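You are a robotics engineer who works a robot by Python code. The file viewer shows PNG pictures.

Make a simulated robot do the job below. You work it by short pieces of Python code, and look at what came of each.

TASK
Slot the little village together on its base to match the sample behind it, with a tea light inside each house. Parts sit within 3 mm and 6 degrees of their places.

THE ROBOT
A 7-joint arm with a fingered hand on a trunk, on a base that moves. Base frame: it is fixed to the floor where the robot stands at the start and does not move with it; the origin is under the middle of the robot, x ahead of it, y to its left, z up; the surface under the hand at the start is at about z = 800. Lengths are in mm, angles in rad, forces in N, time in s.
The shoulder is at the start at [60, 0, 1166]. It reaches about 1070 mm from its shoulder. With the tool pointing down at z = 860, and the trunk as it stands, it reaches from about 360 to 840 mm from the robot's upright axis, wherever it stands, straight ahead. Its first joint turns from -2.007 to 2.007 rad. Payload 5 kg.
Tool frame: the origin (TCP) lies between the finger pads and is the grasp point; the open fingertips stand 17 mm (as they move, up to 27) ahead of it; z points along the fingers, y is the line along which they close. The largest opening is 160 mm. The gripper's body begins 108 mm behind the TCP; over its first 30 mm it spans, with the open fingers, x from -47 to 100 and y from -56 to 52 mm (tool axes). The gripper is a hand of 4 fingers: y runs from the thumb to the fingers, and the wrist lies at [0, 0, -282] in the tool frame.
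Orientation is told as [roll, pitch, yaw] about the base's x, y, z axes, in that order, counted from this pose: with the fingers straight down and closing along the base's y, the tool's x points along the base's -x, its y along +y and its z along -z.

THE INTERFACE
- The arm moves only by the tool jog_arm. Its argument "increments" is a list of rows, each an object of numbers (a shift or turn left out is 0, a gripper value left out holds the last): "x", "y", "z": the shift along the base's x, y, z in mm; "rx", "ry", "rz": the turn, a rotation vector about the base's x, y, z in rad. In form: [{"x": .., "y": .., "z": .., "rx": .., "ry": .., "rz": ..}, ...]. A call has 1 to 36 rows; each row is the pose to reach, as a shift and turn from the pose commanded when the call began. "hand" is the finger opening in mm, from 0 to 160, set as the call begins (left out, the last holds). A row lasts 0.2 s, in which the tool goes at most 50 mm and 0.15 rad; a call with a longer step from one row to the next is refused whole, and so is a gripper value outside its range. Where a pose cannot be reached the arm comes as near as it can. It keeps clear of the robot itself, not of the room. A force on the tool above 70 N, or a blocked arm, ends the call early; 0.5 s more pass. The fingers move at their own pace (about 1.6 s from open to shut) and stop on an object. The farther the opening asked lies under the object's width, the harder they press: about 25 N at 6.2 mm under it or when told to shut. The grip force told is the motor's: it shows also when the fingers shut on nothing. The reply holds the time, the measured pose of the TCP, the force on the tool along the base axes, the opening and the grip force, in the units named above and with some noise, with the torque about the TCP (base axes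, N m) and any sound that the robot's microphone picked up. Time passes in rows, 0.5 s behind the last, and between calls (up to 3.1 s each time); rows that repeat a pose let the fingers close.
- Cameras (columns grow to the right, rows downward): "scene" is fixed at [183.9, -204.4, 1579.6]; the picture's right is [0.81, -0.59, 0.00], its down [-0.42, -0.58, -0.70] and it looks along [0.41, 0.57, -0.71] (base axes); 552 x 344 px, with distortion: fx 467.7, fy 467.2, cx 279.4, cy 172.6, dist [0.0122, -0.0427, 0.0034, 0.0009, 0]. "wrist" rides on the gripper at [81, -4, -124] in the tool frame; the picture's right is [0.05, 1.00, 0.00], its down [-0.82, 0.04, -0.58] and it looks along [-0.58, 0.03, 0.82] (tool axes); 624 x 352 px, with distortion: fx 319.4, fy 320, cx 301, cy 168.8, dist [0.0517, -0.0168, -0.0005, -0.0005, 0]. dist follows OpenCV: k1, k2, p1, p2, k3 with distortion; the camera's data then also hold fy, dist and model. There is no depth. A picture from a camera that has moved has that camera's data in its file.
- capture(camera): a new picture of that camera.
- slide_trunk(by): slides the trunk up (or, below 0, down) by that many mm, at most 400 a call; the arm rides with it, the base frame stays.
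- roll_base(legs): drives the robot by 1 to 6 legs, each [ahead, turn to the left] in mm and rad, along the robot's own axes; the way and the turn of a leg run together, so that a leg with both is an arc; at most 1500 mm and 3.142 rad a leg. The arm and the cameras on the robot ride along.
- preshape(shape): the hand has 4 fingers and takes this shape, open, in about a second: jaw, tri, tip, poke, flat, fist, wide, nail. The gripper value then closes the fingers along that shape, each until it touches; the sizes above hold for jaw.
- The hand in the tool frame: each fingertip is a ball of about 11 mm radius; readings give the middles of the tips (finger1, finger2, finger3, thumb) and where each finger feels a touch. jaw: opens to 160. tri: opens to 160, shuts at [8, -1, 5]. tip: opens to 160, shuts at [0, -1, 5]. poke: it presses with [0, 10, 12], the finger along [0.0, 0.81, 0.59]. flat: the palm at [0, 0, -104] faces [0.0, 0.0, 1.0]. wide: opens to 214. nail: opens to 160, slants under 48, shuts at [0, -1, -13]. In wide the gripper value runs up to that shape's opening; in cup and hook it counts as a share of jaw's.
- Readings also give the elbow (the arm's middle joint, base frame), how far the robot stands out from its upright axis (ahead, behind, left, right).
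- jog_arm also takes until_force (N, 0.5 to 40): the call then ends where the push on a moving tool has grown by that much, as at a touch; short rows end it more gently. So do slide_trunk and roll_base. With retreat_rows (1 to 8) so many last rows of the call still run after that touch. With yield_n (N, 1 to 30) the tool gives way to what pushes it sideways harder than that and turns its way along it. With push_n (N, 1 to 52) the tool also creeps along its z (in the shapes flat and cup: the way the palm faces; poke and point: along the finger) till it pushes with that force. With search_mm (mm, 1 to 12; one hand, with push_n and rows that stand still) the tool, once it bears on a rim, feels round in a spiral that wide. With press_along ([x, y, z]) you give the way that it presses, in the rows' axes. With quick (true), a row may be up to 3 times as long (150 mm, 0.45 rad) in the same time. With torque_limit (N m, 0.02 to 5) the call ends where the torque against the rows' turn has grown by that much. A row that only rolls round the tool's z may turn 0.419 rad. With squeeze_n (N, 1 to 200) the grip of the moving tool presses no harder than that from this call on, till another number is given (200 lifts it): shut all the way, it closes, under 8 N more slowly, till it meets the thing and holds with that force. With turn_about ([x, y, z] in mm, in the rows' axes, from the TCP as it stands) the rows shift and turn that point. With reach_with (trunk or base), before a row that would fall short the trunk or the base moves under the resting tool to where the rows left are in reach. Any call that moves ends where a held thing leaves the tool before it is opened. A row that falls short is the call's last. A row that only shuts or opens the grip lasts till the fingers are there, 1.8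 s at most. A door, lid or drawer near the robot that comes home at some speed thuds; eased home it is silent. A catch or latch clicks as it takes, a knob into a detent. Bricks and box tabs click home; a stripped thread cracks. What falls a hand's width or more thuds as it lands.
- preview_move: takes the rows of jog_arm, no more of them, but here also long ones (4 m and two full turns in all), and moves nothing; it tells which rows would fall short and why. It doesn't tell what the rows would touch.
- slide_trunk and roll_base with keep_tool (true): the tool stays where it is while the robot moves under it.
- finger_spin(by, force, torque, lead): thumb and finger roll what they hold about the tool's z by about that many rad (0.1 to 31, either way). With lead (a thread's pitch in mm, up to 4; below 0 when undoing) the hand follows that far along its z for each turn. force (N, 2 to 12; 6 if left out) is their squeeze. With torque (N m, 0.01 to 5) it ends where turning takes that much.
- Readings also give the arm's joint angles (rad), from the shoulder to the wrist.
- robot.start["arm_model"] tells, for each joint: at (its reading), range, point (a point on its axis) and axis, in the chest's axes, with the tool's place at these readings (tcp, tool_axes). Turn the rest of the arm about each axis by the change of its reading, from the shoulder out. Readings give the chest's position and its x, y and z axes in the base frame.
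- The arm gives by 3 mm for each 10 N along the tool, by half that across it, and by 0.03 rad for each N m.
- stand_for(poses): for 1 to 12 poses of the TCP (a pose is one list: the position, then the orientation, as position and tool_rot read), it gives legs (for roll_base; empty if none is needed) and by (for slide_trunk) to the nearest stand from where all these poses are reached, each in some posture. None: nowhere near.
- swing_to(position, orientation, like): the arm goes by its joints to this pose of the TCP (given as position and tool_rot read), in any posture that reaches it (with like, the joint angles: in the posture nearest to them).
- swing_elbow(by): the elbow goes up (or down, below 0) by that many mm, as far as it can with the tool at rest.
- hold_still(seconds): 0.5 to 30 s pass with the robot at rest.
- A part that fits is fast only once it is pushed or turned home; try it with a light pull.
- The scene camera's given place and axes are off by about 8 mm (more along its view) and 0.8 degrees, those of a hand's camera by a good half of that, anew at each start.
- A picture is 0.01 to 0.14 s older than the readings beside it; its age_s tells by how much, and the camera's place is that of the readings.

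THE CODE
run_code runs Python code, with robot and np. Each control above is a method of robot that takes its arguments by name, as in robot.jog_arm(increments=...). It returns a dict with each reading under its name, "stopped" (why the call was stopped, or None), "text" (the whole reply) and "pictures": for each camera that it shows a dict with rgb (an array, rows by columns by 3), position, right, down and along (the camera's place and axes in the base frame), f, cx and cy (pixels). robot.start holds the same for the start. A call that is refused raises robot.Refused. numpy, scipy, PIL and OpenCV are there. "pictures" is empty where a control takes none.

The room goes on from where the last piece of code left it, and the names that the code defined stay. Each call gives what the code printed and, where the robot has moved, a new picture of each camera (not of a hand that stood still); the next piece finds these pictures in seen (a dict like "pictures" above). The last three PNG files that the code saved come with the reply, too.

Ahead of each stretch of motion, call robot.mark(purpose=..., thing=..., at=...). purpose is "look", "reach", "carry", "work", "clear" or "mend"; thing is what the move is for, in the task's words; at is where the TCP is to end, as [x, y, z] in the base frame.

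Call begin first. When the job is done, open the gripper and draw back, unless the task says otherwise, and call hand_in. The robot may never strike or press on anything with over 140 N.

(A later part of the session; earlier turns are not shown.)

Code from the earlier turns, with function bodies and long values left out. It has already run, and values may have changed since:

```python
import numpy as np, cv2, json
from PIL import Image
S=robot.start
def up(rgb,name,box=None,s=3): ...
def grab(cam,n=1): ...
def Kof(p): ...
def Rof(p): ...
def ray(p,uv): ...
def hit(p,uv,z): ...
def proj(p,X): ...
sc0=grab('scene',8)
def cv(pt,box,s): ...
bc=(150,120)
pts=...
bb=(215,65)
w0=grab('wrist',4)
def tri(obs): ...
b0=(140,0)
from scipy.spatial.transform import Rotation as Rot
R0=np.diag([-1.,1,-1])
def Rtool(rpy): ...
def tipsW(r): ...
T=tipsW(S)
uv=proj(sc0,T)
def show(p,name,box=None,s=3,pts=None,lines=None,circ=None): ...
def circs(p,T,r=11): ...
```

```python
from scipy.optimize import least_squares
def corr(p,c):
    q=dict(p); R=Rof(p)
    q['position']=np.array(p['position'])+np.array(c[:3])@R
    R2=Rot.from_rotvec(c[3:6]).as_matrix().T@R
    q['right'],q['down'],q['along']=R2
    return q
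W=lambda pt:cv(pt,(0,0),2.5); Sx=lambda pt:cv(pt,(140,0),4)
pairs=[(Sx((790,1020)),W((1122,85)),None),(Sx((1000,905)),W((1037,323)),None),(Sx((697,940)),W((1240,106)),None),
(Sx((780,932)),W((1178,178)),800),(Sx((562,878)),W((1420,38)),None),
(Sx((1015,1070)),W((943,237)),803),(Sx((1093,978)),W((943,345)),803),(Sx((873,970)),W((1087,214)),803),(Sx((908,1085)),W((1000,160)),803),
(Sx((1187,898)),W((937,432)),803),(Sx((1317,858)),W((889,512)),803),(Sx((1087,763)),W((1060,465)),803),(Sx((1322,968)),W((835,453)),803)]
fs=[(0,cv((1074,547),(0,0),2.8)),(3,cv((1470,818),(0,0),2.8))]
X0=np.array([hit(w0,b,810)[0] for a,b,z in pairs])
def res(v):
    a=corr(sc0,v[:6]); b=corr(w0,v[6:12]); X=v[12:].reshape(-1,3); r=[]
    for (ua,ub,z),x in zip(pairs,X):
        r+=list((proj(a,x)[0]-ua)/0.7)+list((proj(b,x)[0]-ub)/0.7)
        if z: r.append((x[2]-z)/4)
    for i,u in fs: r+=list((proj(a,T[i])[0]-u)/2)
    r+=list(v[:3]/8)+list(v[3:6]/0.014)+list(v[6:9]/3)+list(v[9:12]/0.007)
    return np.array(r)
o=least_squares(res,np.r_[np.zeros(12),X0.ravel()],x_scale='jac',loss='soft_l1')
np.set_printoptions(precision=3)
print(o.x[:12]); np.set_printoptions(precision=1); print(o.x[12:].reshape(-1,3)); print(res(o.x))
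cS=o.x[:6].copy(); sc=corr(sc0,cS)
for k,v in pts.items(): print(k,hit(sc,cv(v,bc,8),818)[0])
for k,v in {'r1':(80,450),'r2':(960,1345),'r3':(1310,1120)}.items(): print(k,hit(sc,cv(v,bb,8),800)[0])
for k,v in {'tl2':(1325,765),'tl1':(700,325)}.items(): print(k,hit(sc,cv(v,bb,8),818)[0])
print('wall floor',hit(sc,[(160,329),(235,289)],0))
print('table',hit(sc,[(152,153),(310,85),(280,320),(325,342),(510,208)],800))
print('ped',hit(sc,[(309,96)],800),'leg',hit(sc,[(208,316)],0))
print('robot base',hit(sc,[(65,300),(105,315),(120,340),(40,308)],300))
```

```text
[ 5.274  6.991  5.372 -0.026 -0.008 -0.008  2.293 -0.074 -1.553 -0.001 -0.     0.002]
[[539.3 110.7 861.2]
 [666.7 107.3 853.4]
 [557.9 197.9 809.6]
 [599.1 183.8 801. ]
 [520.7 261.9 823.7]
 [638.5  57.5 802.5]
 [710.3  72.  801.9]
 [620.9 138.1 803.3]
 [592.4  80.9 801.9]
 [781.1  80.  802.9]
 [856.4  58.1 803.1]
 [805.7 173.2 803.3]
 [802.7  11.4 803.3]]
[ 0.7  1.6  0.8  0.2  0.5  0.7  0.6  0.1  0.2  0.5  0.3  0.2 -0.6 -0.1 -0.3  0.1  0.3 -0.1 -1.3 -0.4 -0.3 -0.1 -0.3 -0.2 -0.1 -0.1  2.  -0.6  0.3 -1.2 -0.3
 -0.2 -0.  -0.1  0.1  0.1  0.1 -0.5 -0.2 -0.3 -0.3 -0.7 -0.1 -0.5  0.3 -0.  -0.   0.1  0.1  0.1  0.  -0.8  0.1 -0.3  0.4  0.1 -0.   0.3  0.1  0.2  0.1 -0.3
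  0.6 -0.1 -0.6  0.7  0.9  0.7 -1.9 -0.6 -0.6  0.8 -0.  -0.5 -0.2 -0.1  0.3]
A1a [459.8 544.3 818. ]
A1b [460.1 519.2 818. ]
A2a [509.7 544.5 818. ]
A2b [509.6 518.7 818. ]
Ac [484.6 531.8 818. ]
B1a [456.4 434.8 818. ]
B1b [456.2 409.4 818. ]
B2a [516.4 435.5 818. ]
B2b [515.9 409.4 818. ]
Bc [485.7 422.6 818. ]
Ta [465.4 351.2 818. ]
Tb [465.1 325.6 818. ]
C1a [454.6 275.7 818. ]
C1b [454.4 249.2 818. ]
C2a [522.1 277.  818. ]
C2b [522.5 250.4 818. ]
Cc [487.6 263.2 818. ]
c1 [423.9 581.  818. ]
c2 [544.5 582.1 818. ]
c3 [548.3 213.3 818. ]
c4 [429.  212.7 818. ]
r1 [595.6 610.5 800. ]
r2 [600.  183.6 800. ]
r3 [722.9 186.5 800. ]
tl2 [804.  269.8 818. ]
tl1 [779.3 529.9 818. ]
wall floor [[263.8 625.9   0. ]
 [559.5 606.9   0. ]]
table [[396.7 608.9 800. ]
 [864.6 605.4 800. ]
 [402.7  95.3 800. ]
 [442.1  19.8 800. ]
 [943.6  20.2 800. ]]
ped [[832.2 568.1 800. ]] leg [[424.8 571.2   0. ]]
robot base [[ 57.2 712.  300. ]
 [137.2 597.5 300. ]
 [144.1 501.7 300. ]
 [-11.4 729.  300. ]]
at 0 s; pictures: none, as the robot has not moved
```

```python
AM=S['arm_model']
q_at=np.array(AM['at']); QR=np.array(AM['range']); AP=np.array(AM['point']); AA=np.array(AM['axis']); AA/=np.linalg.norm(AA,axis=1,keepdims=True)
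def fk(q,full=False):
    R=np.eye(3); t=np.zeros(3); P=[]
    for i in range(7):
        Ri=Rot.from_rotvec(AA[i]*(q[i]-q_at[i])).as_matrix()
        P.append(R@AP[i]+t)
        t=t+R@(AP[i]-Ri@AP[i]); R=R@Ri
    p=R@np.array(AM['tcp'])+t; Rt=R@np.array(AM['tool_axes']).T
    return (p,Rt,np.array(P)) if full else (p,Rt)
def ik(p,R,q0,stand=(0,0,0),zc=1166,w=0.5):
    Rz=Rot.from_euler('z',stand[2]).as_matrix()
    pl=Rz.T@(np.array(p)-[stand[0],stand[1],zc]); Rl=Rz.T@R
    def f(q):
        a,b=fk(q); return np.r_[a-pl,300*Rot.from_matrix(b@Rl.T).as_rotvec(),w*(q-q0)]
    o=least_squares(f,np.clip(q0,QR[:,0]+1e-3,QR[:,1]-1e-3),bounds=(QR[:,0],QR[:,1]))
    return o.x,np.linalg.norm(o.fun[:6])
np.set_printoptions(precision=2)
tg={'tl1':(779,530,815),'tl2':(804,270,815),'tl3':(925,125,815),'gfar':(715,560,900),'wfar':(605,565,850),'A':(485,555,870),'C':(455,263,890),'roofr':(830,115,850),'roofg':(540,110,850)}
for st in [(80,170,0),(80,220,0)]:
  print(st)
  for yaw,j7 in [(90,-2.9),(-270,2.6),(-180,1.0),(0,-2)]:
    print(' yaw',yaw)
    for k,p in tg.items():
        q0=q_at.copy(); q0[0]=-np.arctan2(p[1]-st[1],p[0]-st[0]-60); q0[1]=0.7;q0[3]=1.4; q0[6]=j7
        q,e=ik(p,Rtool([0,0,np.radians(yaw)]),q0,st)
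        print('   ',k,q,round(e,1))
h=np.pi/2
print(robot.stand_for(poses=[list(p)+[0,0,h] for p in tg.values()]))
```

```text
(80, 170, 0)
 yaw 90
    tl1 [-0.49  1.21  0.05  0.9  -0.39  1.21 -2.94] 0.0
    tl2 [ 0.09  1.08  0.41  1.27 -0.74  1.04 -3.  ] 0.0
    tl3 [ 0.44  1.41  1.01  0.97 -1.57  1.32 -3.  ] 54.8
    gfar [-0.57  0.96  0.04  1.16 -0.37  1.19 -2.85] 0.0
    wfar [-0.69  0.84  0.02  1.56 -0.25  0.87 -2.65] 0.0
    A [-0.86  0.64 -0.03  1.9  -0.15  0.7  -2.5 ] 0.0
    C [-0.17  0.3   0.12  2.48 -0.21  0.43 -2.87] 0.0
    roofr [ 0.63  1.3   1.08  1.27 -1.57  1.4  -3.  ] 17.5
    roofg [ 0.46  0.54  0.35  2.26 -0.58  0.47 -3.  ] 0.0
 yaw -270
    tl1 [-0.78  1.3  -0.64  0.9   0.33  1.32  3.  ] 0.0
    tl2 [-0.17  1.03 -0.04  1.27 -0.21  0.98  3.  ] 0.0
    tl3 [ 0.05  1.56 -0.03  0.2  -0.46  1.64  2.59] 4.0
    gfar [-0.97  1.08 -0.72  1.16  0.32  1.34  3.  ] 0.0
    wfar [-1.23  1.02 -0.78  1.56  0.55  1.09  3.  ] 0.0
    A [-1.54  0.89 -0.91  1.9   0.68  1.    3.  ] 0.0
    C [-0.67  0.32 -0.4   2.48  0.22  0.45  3.  ] 0.0
    roofr [ 0.09  1.03  0.02  1.17 -0.32  1.1   2.78] 0.0
    roofg [ 0.17  0.51  0.02  2.26 -0.14  0.43  2.91] 0.0
 yaw -180
    tl1 [-0.55  1.21 -0.09  0.9  -0.23  1.21  1.71] 0.0
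    tl2 [-0.17  1.03 -0.04  1.27 -0.22  0.98  1.43] 0.0
    tl3 [ 0.05  1.56 -0.03  0.2  -0.46  1.64  1.02] 4.0
    gfar [-0.67  0.97 -0.14  1.16 -0.2   1.2   1.77] 0.0
    wfar [-0.85  0.85 -0.2   1.56 -0.01  0.88  1.89] 0.0
    A [-1.06  0.66 -0.27  1.9   0.1   0.72  2.  ] 0.0
    C [-0.39  0.3  -0.11  2.48 -0.02  0.43  1.67] 0.0
    roofr [ 0.09  1.03  0.02  1.17 -0.31  1.1   1.2 ] 0.0
    roofg [ 0.16  0.51  0.01  2.26 -0.13  0.43  1.33] 0.0
 yaw 0
    tl1 [-0.54  1.21 -0.06  0.9  -0.26  1.21 -1.42] 0.0
    tl2 [-0.15  1.03 -0.    1.27 -0.26  0.98 -1.68] 0.0
    tl3 [ 0.05  1.56 -0.03  0.2  -0.47  1.64 -2.12] 4.0
    gfar [-0.65  0.96 -0.1   1.16 -0.23  1.2  -1.36] 0.0
    wfar [-0.82  0.85 -0.16  1.56 -0.05  0.88 -1.22] 0.0
    A [-1.02  0.65 -0.22  1.9   0.05  0.71 -1.11] 0.0
    C [-0.35  0.3  -0.07  2.48 -0.05  0.42 -1.44] 0.0
    roofr [ 0.1   1.03  0.05  1.17 -0.35  1.1  -1.92] 0.0
    roofg [ 0.2   0.51  0.05  2.26 -0.18  0.43 -1.76] 0.0
(80, 220, 0)
 yaw 90
    tl1 [-0.42  1.14  0.07  1.06 -0.38  1.11 -2.95] 0.0
    tl2 [ 0.24  1.1   0.53  1.3  -0.89  1.06 -3.  ] 0.0
    tl3 [ 0.51  1.39  1.    1.01 -1.57  1.28 -3.  ] 64.6
    gfar [-0.5   0.89  0.06  1.3  -0.36  1.11 -2.88] 0.0
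    wfar [-0.61  0.78  0.03  1.68 -0.24  0.79 -2.68] 0.0
    A [-0.78  0.58 -0.01  2.02 -0.15  0.63 -2.54] 0.0
    C [ 0.02  0.28  0.16  2.51 -0.23  0.41 -2.99] 0.0
    roofr [ 0.7   1.28  1.06  1.31 -1.57  1.35 -3.  ] 30.1
    roofg [ 0.71  0.59  0.49  2.22 -0.76  0.54 -3.  ] 0.0
 yaw -270
    tl1 [-0.7   1.19 -0.5   1.06  0.22  1.19  3.  ] 0.0
    tl2 [-0.08  1.02 -0.01  1.3  -0.24  0.96  2.95] 0.0
    tl3 [ 0.12  1.56 -0.04  0.2  -0.45  1.63  2.53] 7.2
    gfar [-0.89  0.98 -0.61  1.3   0.25  1.22  3.  ] 0.0
    wfar [-1.13  0.91 -0.68  1.68  0.49  0.96  3.  ] 0.0
    A [-1.44  0.77 -0.82  2.02  0.63  0.85  3.  ] 0.0
    C [-0.35  0.29 -0.23  2.51  0.08  0.41  3.  ] 0.0
    roofr [ 0.17  1.04  0.04  1.14 -0.34  1.12  2.71] 0.0
    roofg [ 0.32  0.53  0.06  2.22 -0.19  0.45  2.83] 0.0
 yaw -180
    tl1 [-0.5   1.14 -0.09  1.06 -0.2   1.12  1.67] 0.0
    tl2 [-0.09  1.02 -0.02  1.3  -0.23  0.96  1.38] 0.0
    tl3 [ 0.12  1.56 -0.04  0.2  -0.45  1.63  0.96] 7.2
    gfar [-0.61  0.89 -0.13  1.3  -0.18  1.12  1.73] 0.0
    wfar [-0.78  0.79 -0.19  1.68  0.01  0.8   1.84] 0.0
    A [-0.99  0.59 -0.25  2.02  0.1   0.65  1.95] 0.0
    C [-0.2   0.28 -0.06  2.51 -0.05  0.41  1.56] 0.0
    roofr [ 0.17  1.04  0.03  1.14 -0.34  1.12  1.13] 0.0
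    roofg [ 0.31  0.53  0.05  2.22 -0.18  0.45  1.24] 0.0
 yaw 0
    tl1 [-0.48  1.14 -0.06  1.06 -0.23  1.11 -1.46] 0.0
    tl2 [-0.07  1.02  0.01  1.3  -0.27  0.96 -1.74] 0.0
    tl3 [ 0.12  1.56 -0.03  0.2  -0.46  1.63 -2.18] 7.2
    gfar [-0.59  0.89 -0.1   1.3  -0.21  1.11 -1.39] 0.0
    wfar [-0.75  0.79 -0.15  1.68 -0.04  0.8  -1.27] 0.0
    A [-0.95  0.59 -0.21  2.02  0.06  0.64 -1.15] 0.0
    C [-0.16  0.28 -0.02  2.51 -0.09  0.41 -1.56] 0.0
    roofr [ 0.18  1.04  0.06  1.14 -0.37  1.12 -1.99] 0.0
    roofg [ 0.35  0.53  0.09  2.22 -0.23  0.45 -1.85] 0.0
{'stopped': None, 'text': 'legs: None\nby: None', 'legs': None, 'by': None, 'pictures': {}}
at 0 s; pictures: scene, wrist
```

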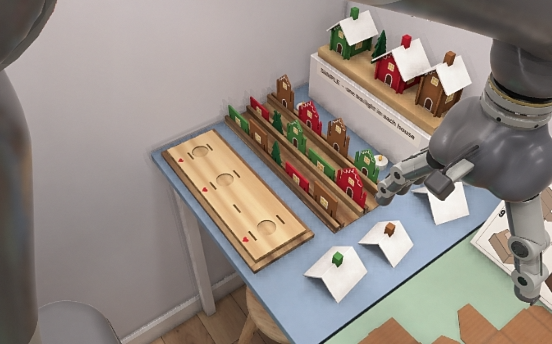

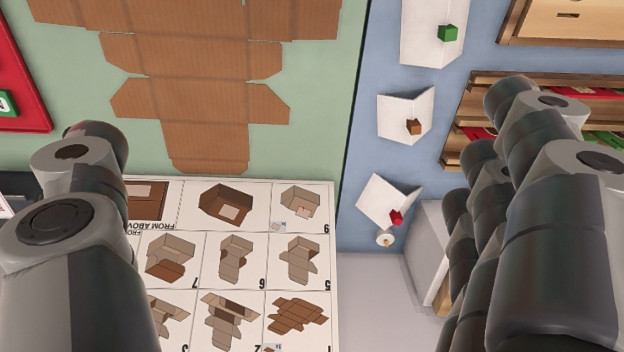

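```python
show(sc0,'a.png',(0,200,300,344),5)
for name,ps in {'tl1':[list(tg['tl1'])+[0,0,h]],'gfar':[list(tg['gfar'])+[0,0,h]],'tl3':[list(tg['tl3'])+[0,0,0]],
  'main':[list(tg[k])+[0,0,h] for k in ('gfar','wfar','A','C')],
  'main+tl1':[list(tg[k])+[0,0,h] for k in ('gfar','wfar','A','C')]+[list(tg['tl1'])+[0,0,0]],
  'all':[list(tg[k])+[0,0,h] for k in ('gfar','wfar','A','C')]+[list(tg[k])+[0,0,0] for k in ('tl1','tl2','roofr','roofg')],
  'all3':[list(tg[k])+[0,0,h] for k in ('gfar','wfar','A','C')]+[list(tg[k])+[0,0,0] for k in ('tl1','tl2','roofr','roofg','tl3')],
  'far':[[830,590,815,0,0,0]],'far2':[[880,590,815,0,0,0]],'far3':[[930,590,815,0,0,0]]}.items():
    r=robot.stand_for(poses=ps); print(name,r['text'].replace('\n',' '))
```

```text
tl1 legs: [[0.0, 1.25], [237.2, 0.0], [0.0, -1.25]] by: 0.0
gfar legs: [[0.0, 1.25], [237.2, 0.0], [0.0, -1.25]] by: 0.0
tl3 legs: None by: None
main legs: [[0.0, 1.25], [237.2, 0.0], [0.0, -1.25]] by: 0.0
main+tl1 legs: [[0.0, 1.25], [237.2, 0.0], [0.0, -1.25]] by: 0.0
all legs: [[0.0, 1.25], [237.2, 0.0], [0.0, -1.25]] by: 0.0
all3 legs: None by: None
far legs: None by: None
far2 legs: None by: None
far3 legs: None by: None
at 0 s; pictures: scene, wrist, a.png
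```

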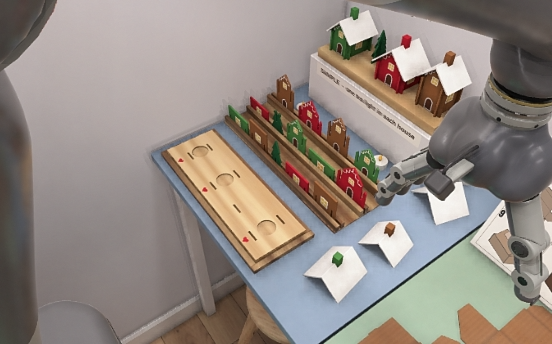

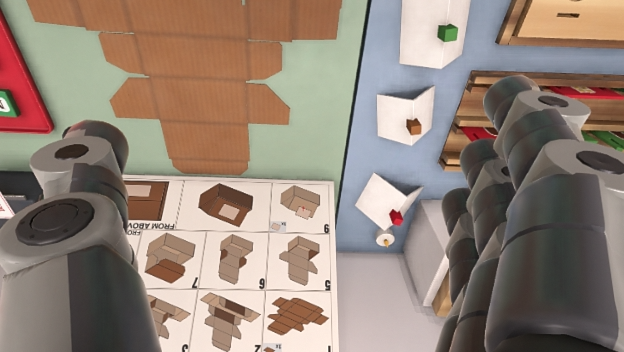

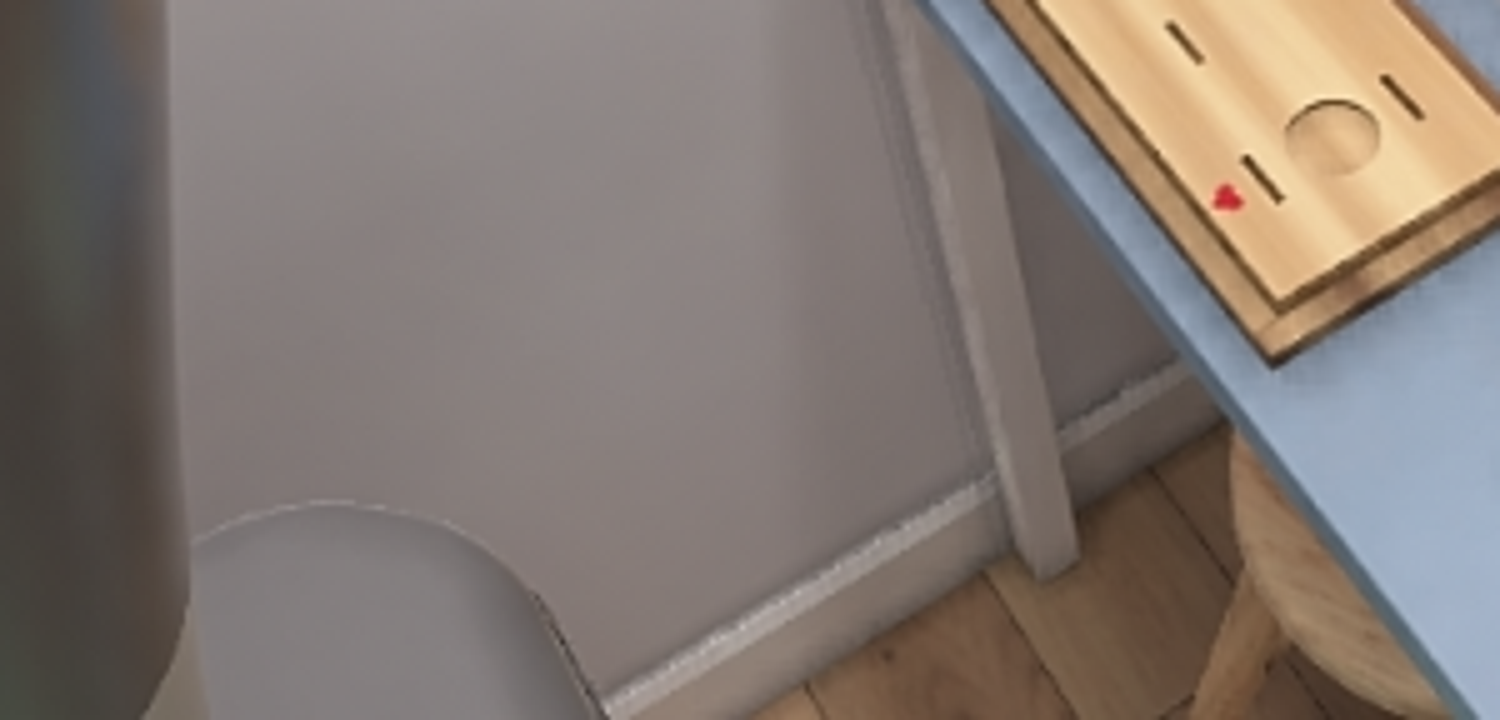

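```python
def brief(r):
    for k in ('stopped','time_s','position','tool_rot','ft_force','width','grasp_force','joint angles','robot x, y, heading','chest position'):
        if k in r: print(k,r[k],end='; ')
    print()
robot.mark(purpose='reach',thing='the village parts and tea lights (drive within reach)',at=[541,-63,1131])
r=robot.roll_base(legs=[[0,1.22],[176,0],[0,-1.22]],keep_tool=True)
print(r['text'])
```

```text
time_s: 24.1
position: [543.6, -60.3, 1131.3]
tool_rot: [0.002, 0.001, -0.001]
ft_force: [-0.2, -0.3, -0.6]
wrist_torque: [0.02, 0.0, 0.02]
width: 160.2
grasp_force: 0.1
shape: jaw
fingertips: [[30.4, 90.2, 6.3], [0.3, 90.1, 5.0], [-30.1, 89.9, 6.0], [0.3, -92.1, 5.1]]
joint angles: [0.49, 0.173, -0.009, 1.826, -0.379, 1.351, -2.445]
elbow: [215.1, 114.6, 1539.8]
trunk travel left (down, up): [-775.0, 215.0]
robot x, y, heading: [61.1, 170.2, 0.004]
stands out: [548.0, 302.0, 345.0, 345.0]
chest position: [60.0, 166.1, 1165.3]
chest axes: [[1.0, 0.0033, -0.0002], [-0.0033, 1.0, -0.0001], [0.0002, 0.0001, 1.0]]
at 24 s; pictures: scene, wrist
```

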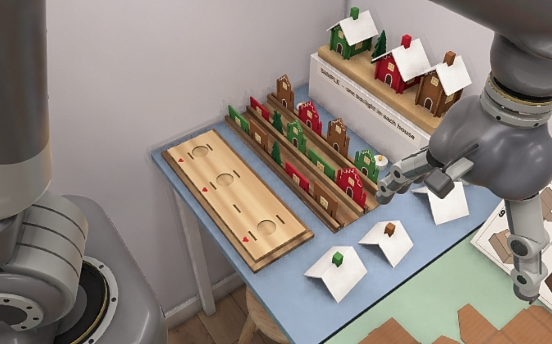

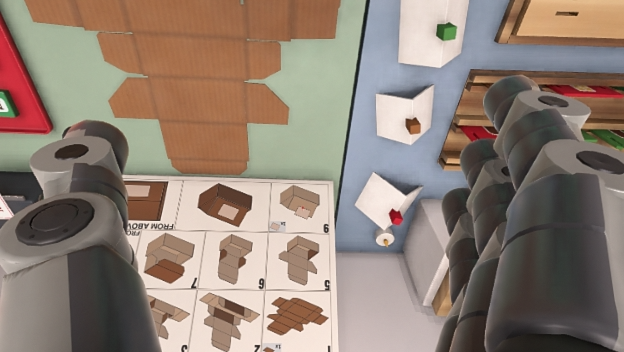

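```python
robot.mark(purpose='reach',thing='tea light',at=[925,125,815])
r=robot.preshape(shape='tip')
print(r['text'])
last=r
```

```text
time_s: 24.9
position: [543.4, -60.4, 1131.4]
tool_rot: [0.002, 0.001, -0.001]
ft_force: [0.3, -0.4, 0.0]
wrist_torque: [0.01, 0.0, 0.02]
width: 160.2
grasp_force: 0.1
shape: tip
fingertips: [[29.9, 121.4, -11.4], [0.3, 90.1, 5.0], [-29.8, 121.0, -11.8], [0.2, -93.1, 3.5]]
joint angles: [0.492, 0.173, -0.009, 1.826, -0.379, 1.351, -2.447]
elbow: [215.1, 114.6, 1539.8]
trunk travel left (down, up): [-775.0, 215.0]
robot x, y, heading: [61.1, 170.2, 0.004]
stands out: [548.0, 302.0, 345.0, 345.0]
chest position: [59.9, 166.0, 1165.3]
chest axes: [[1.0, 0.004, 0.0], [-0.004, 1.0, 0.0], [0.0, 0.0, 1.0]]
at 25 s; pictures: scene, wrist
```

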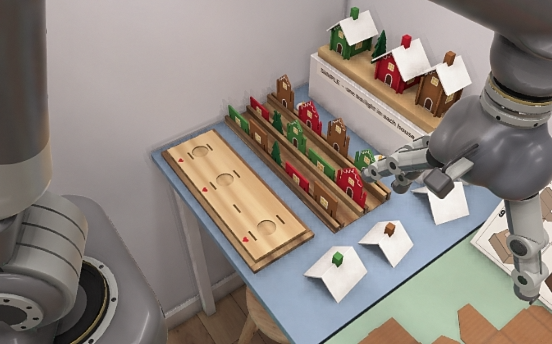

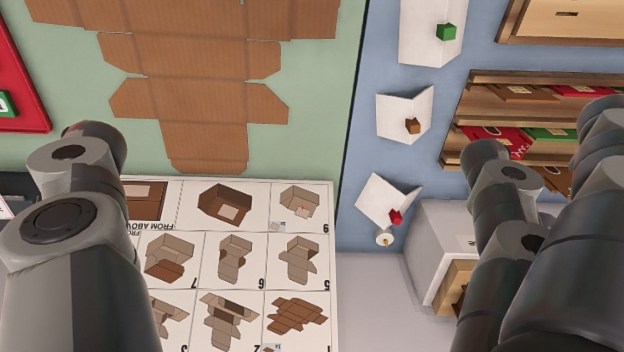

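```python
from scipy.interpolate import CubicSpline, PchipInterpolator
import pickle
CMD={'p':np.array(last['position'],float),'R':Rtool(last['tool_rot'])}
LOG=[]; VIEWS={}
def Ryaw(deg,leanx=0,leany=0):
    # yaw about base z, then lean about base x / y (deg)
    return Rot.from_rotvec(np.radians([leanx,leany,0])).as_matrix()@Rtool([0,0,np.radians(deg)])
def meas(r=None):
    r=r or last
    return np.array(r['position'],float),Rtool(r['tool_rot'])
def plan(wps,vmax=38,wmax=0.12,nmin=2,ease=True):
    P=[CMD['p']]+[np.array(w[0],float) for w in wps]
    Rs=[CMD['R']]
    for w in wps: Rs.append(Rs[-1] if w[1] is None else w[1])
    d=[max(np.linalg.norm(P[i+1]-P[i])/vmax,np.linalg.norm(Rot.from_matrix(Rs[i+1]@Rs[i].T).as_rotvec())/wmax,1e-3) for i in range(len(wps))]
    s=np.r_[0,np.cumsum(d)]
    pi=PchipInterpolator(s,np.array(P))
    from scipy.spatial.transform import Slerp
    sl=Slerp(s,Rot.from_matrix(Rs))
    L=s[-1]; n=max(nmin,int(np.ceil(L+(2 if ease else 0))))
    while True:
        if ease and n>=4:
            v=np.ones(n); v[0]=0.45; v[-1]=0.3; v[-2]=0.7
            if n>6: v[1]=0.85
        else: v=np.ones(n)
        u=np.minimum(np.cumsum(v)/v.sum()*L,L)
        pp=pi(u); rr=sl(u)
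        st=np.linalg.norm(np.diff(np.r_[[CMD['p']],pp],axis=0),axis=1).max()
        ra=Rot.concatenate([Rot.from_matrix(CMD['R']),rr]); sr=(ra[1:]*ra[:-1].inv()).magnitude().max()
        if st<=49 and sr<=0.147: break
        n+=1
    return [(pp[i],rr[i].as_matrix()) for i in range(n)]
def rows_of(path):
    out=[]
    for p,R in path:
        d=p-CMD['p']; w=Rot.from_matrix(R@CMD['R'].T).as_rotvec()
        out.append(dict(x=float(d[0]),y=float(d[1]),z=float(d[2]),rx=float(w[0]),ry=float(w[1]),rz=float(w[2])))
    return out
def run(path,hand=None,quiet=False,**kw):
    global last
    while path:
        seg,path=path[:36],path[36:]
        a=dict(increments=rows_of(seg),**kw)
        if hand is not None: a['hand']=hand
        r=robot.jog_arm(**a); last=r
        LOG.append({k:v for k,v in r.items() if k!='pictures'})
        if r['stopped'] or 'push_n' in kw or 'yield_n' in kw:
            CMD['p'],CMD['R']=meas(r)
            if r['stopped']: break
        else: CMD['p'],CMD['R']=seg[-1][0].copy(),seg[-1][1].copy()
    if not quiet: rep(r)
    return r
STD=('time_s','position','tool_rot','ft_force','wrist_torque','width','grasp_force','shape','fingertips','joint angles','elbow','trunk travel left','robot x, y','stands out','chest position','chest axes')
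def rep(r):
    p,R=meas(r)
    print('t',r['time_s'],'pos',r['position'],'rot',r['tool_rot'],'F',r['ft_force'],'T',r['wrist_torque'],'w',r['width'],'g',r['grasp_force'],'| err',np.round(p-CMD['p'],1),np.round(1e3*Rot.from_matrix(R@CMD['R'].T).as_rotvec(),0),'q',r['joint angles'],'cz',r['chest position'][2])
    for l in r['text'].split('\n'):
        if not l.startswith(STD): print('   >',l)
def go(*wps,hand=None,vmax=38,wmax=0.12,hold=0,nmin=2,**kw):
    path=plan(wps,vmax,wmax,nmin); path+= [path[-1]]*hold
    return run(path,hand,**kw)
def prev(*wps):
    r=robot.preview_move(increments=rows_of(plan(wps))[:36]); print(r['text'])
def snap(name,n=4,scene=True):
    p=grab('wrist',n); p['rd']=LOG[-1] if LOG else None; p['cmd']=dict(CMD); VIEWS[name]=p
    if scene: p['scene']=grab('scene',2)
    return p
VIEWS['w0']=w0; w0['rd']={k:v for k,v in S.items() if k!='pictures'}; w0['scene']=sc0
snap('w1'); VIEWS['w1']['rd']={k:v for k,v in last.items() if k!='pictures'}
robot.mark(purpose='reach',thing='tea light',at=[804,270,818])
r=go(([620,270,1080],Ryaw(8)),hand=60)
print(r['fingertips'])
p=snap('v1')
show(p,'a.png',None,2.5); show(p['scene'],'b.png',(200,0,552,280),4)
```

```text
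t 27.9 pos [619.6, 269.2, 1079.9] rot [-0.001, -0.001, 0.137] F [-0.2, 0.0, -0.2] T [-0.01, 0.0, -0.01] w 59.5 g 0.1 | err [-0.4 -0.8 -0.1] [-1. -1. -3.] q [0.021, 0.302, 0.264, 1.805, -0.431, 1.23, -1.77] cz 1165.3
   > joints allow a turn about the tool's z of: [6.283, -1.571]
[[30.2, 124.5, -15.3], [-0.1, 40.2, 5.3], [-29.7, 124.8, -15.0], [-0.4, -42.1, 4.2]]
at 28 s; pictures: scene, wrist, a.png, b.png
```

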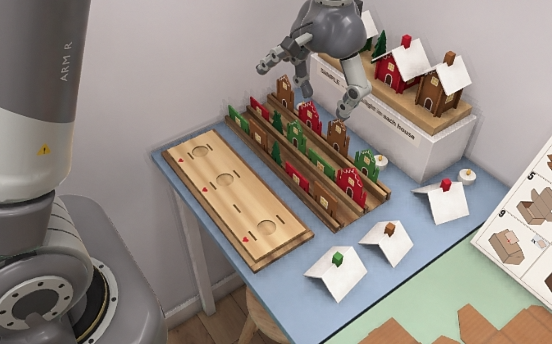

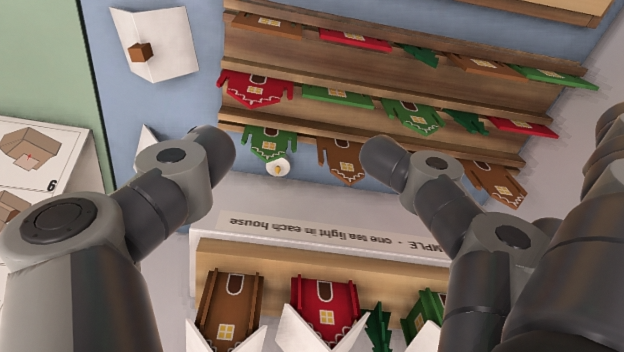

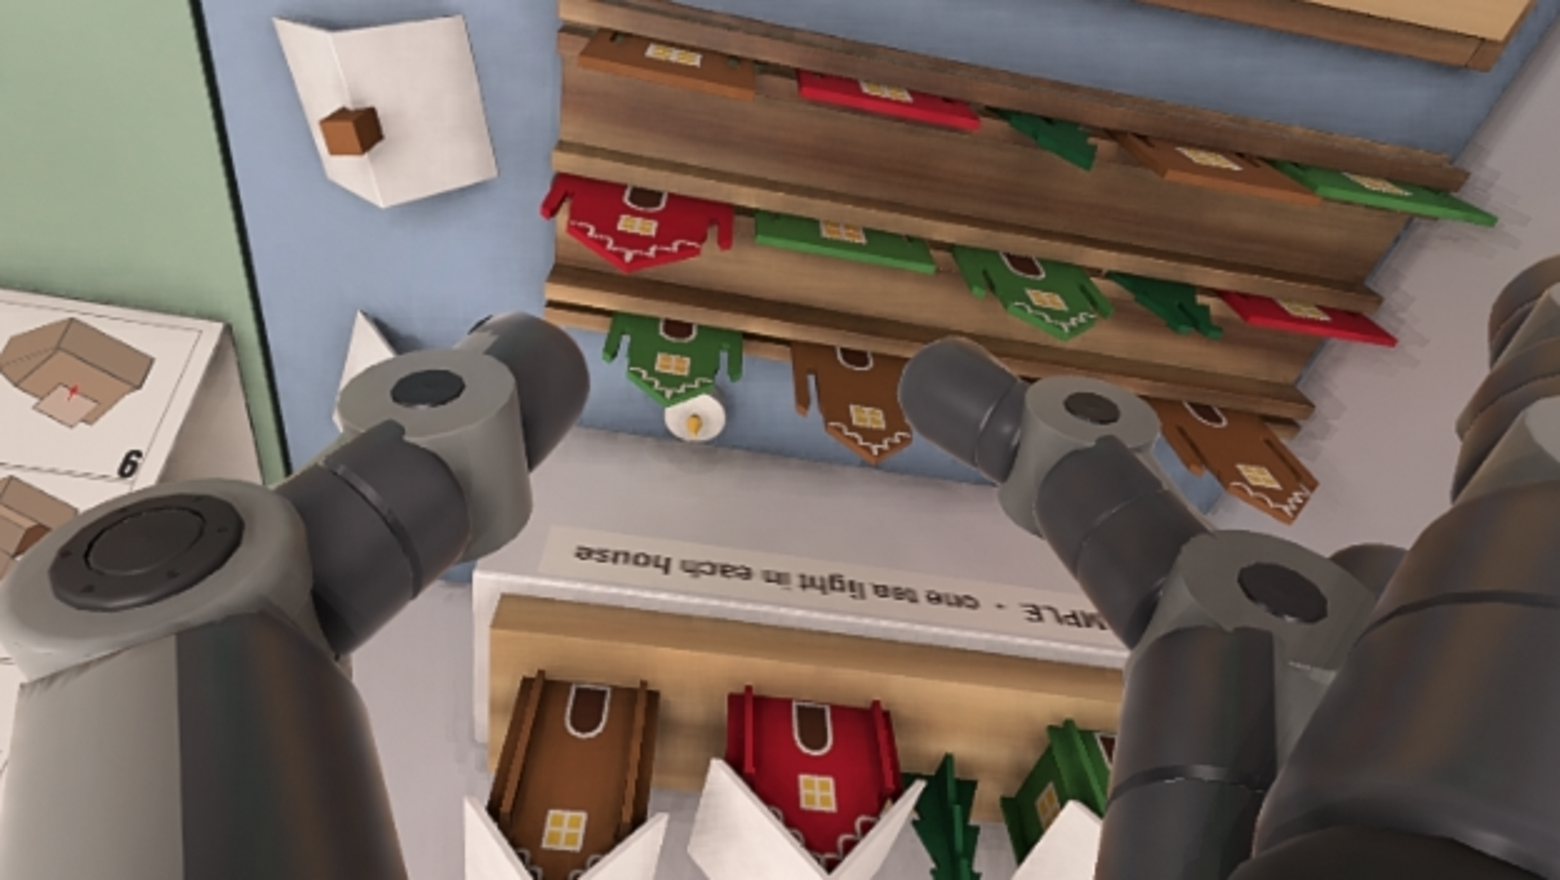

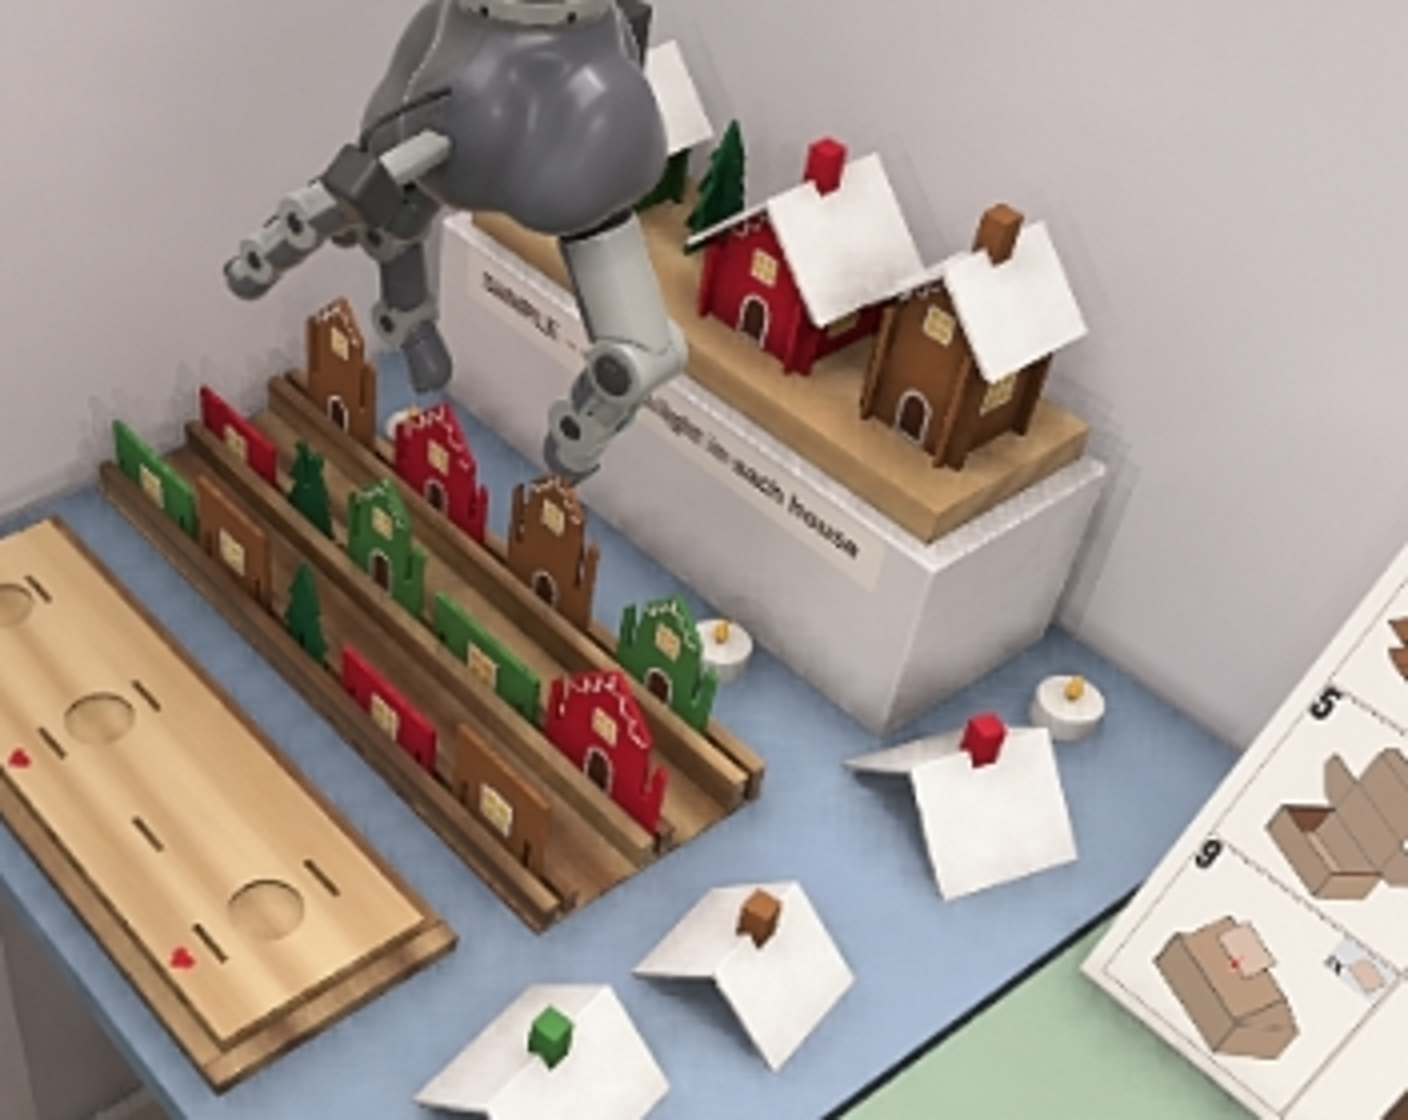

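```python
v1=VIEWS['v1']; w1=VIEWS['w1']
def camT(p):
    P,R=meas(p['rd']); q=dict(p)
    q['position']=R.T@(np.array(p['position'])-P)
    q['right'],q['down'],q['along']=Rof(p)@R
    return q
np.set_printoptions(precision=4)
for k in VIEWS:
    c=camT(VIEWS[k]); print(k,c['position'],Rof(c).ravel())
np.set_printoptions(precision=1)
def hitplane(p,uv,n,d):
    r=ray(p,uv); o=np.array(p['position']); n=np.array(n,float); t=(d-o@n)/(r@n); return o+r*t[:,None]
c=camT(v1)
for k,(u,x) in {'f dist':((1092,408),12),'f mid':((1283,592),13),'t dist':((427,388),13),'t mid':((147,548),15)}.items(): print(k,hitplane(c,W(u),[1,0,0],x))
S2=lambda pt:cv(pt,(200,0),4)
pairs2=[(S2((932,572)),W((475,572)),None), # pedestal top corner
(S2((722,632)),W((695,425)),None), # flame
(S2((760,905)),W((350,135)),None), (S2((775,1070)),W((273,17)),803),(S2((633,970)),W((460,14)),803),
(S2((342,299)),W((1292,522)),None),(S2((558,476)),W((876,462)),None),(S2((617,673)),W((628,270)),None),(S2((393,479)),W((1067,340)),None),
(S2((116,421)),W((1497,218)),None),(S2((203,387)),W((1397,342)),None),(S2((345,648)),W((980,124)),None),(S2((434,715)),W((799,94)),None),
(S2((461,725)),W((752,93)),None),(S2((549,799)),W((580,64)),None),(S2((438,594)),W((934,268)),None),(S2((538,678)),W((756,238)),None),
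(S2((933,515)),W((490,632)),None),(S2((948,262)),W((566,880+8)),None),(S2((305,566)),W((1092,168)),None)]
pairs2=pairs2[:-2]+pairs2[-1:]
allp=[(a,b,z,w0) for a,b,z in pairs]+[(a,b,z,v1) for a,b,z in pairs2]
X0=np.array([tri([(sc,a),(w,b)])[0] for a,b,z,w in allp])
def res(v):
    a=corr(sc0,v[:6]); X=v[12:].reshape(-1,3); r=[]
    cw={id(w):corr(w,v[6:12]) for w in (w0,v1)}
    for (ua,ub,z,w),x in zip(allp,X):
        r+=list((proj(a,x)[0]-ua)/0.7)+list((proj(cw[id(w)],x)[0]-ub)/0.7)
        if z: r.append((x[2]-z)/4)
    for i,u in fs: r+=list((proj(a,T[i])[0]-u)/2)
    r+=list(v[:3]/8)+list(v[3:6]/0.014)+list(v[6:9]/3)+list(v[9:12]/0.007)
    return np.array(r)
o=least_squares(res,np.r_[cS,np.zeros(6),X0.ravel()],x_scale='jac',loss='soft_l1')
print(np.round(o.x[:12]*[1,1,1,1e3,1e3,1e3,1,1,1,1e3,1e3,1e3],1)); print(o.x[12:].reshape(-1,3)[13:]); print(np.abs(res(o.x)).max())
cS=o.x[:6].copy(); cW=o.x[6:12].copy(); sc=corr(sc0,cS)
print('ped',hit(sc,[S2((885,735)),S2((1045,635)),(309,96)],800))
print('tl',hit(sc,[S2((1068,700)),S2((720,640)),cv((700,325),bb,8)],817))
print('back edge',hit(sc,[S2((1065,632)),S2((1243,750))],800),'placard',hit(sc,S2((1082,968)),800))
```

```text
w0 [  82.004    -3.7932 -124.8039] [ 0.0506  0.9987  0.0018 -0.8161  0.0424 -0.5763 -0.5756  0.0276  0.8172]
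w1 [  83.1191   -4.5354 -123.8263] [ 0.0505  0.9988  0.0003 -0.815   0.0414 -0.5781 -0.5774  0.0289  0.816 ]
v1 [  82.4628   -3.8802 -124.0787] [ 0.0546  0.9985  0.0003 -0.8168  0.045  -0.5751 -0.5743  0.0312  0.818 ]
f dist [[ 12.   55.3 -15.2]]
f mid [[ 13.   63.8 -55.6]]
t dist [[ 13.  -50.3 -19.8]]
t mid [[ 15.  -67.9 -57.5]]
[  3.1  10.9   0.1 -14.6  -7.2  -3.5   1.6   0.6  -1.1  -4.9   7.3   7.9]
[[840.6 179.9 929.8]
 [808.9 276.8 827.6]
 [666.9 111.7 856.8]
 [640.9  61.7 802.1]
 [622.7 142.9 804.3]
 [742.  552.  926.6]
 [746.2 354.9 921.5]
 [681.7 234.7 905.3]
 [681.5 424.  902.5]
 [610.6 607.8 859.1]
 [676.7 611.6 853.5]
 [613.6 372.5 850.4]
 [612.  291.8 867.8]
 [613.3 272.8 875.9]
 [615.  207.2 879.2]
 [678.3 372.8 855.4]
 [677.4 286.9 859.9]
 [848.6 194.  956.9]
 [615.7 413.5 879.7]]
2.01171169660857
ped [[848.5 182.2 800. ]
 [985.1 183.1 800. ]
 [844.  582.  800. ]]
tl [[936.4 133.  817. ]
 [812.5 279.6 817. ]
 [790.5 543.9 817. ]]
back edge [[ 996.7  177.9  800. ]
 [1001.6   59.6  800. ]] placard [[809.8  15.9 800. ]]
at 28 s; pictures: none, as the robot has not moved
```

```python
def grab(cam,n=1):
    ims=[];Ps=[];Rs=[]
    for i in range(n):
        r=robot.capture(camera=cam); p=r['pictures'][cam]
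        ims.append(p['rgb'].astype(np.float32)); Ps.append(p['position']); Rs.append(Rof(p))
    p=dict(p); p['rgbf']=np.mean(ims,0); p['rgb']=np.clip(p['rgbf']+0.5,0,255).astype(np.uint8)
    p['Ps']=np.array(Ps); p['position']=np.mean(Ps,0)
    p['right'],p['down'],p['along']=Rot.from_matrix(np.array(Rs)).mean().as_matrix()
    p['imstd']=float(np.std(ims,0).mean())
    return p
r=go(([770,277,1000],Ryaw(6,0,-8)),hand=56)
p=snap('v2',6); print(p['Ps'],p['imstd'])
show(p,'a.png',None,2.5); show(p['scene'],'b.png',(200,0,552,280),4)
```

```text
t 29.7 pos [769.3, 277.0, 1000.6] rot [-0.015, -0.133, 0.102] F [-1.4, 0.4, -0.1] T [0.0, 0.03, 0.01] w 56.3 g 0.1 | err [-0.7  0.   0.6] [-1.  6. -4.] q [-0.028, 0.654, 0.213, 1.477, -0.482, 1.049, -1.646] cz 1165.3
   > joints allow a turn about the tool's z of: [6.283, -1.571]
[[ 671.   263.3 1112.6]
 [ 671.   263.3 1112.6]
 [ 671.   263.3 1112.6]
 [ 671.   263.3 1112.6]
 [ 671.   263.3 1112.6]
 [ 671.   263.3 1112.6]] 2.881573438644409
at 30 s; pictures: scene, wrist, a.png, b.png
```

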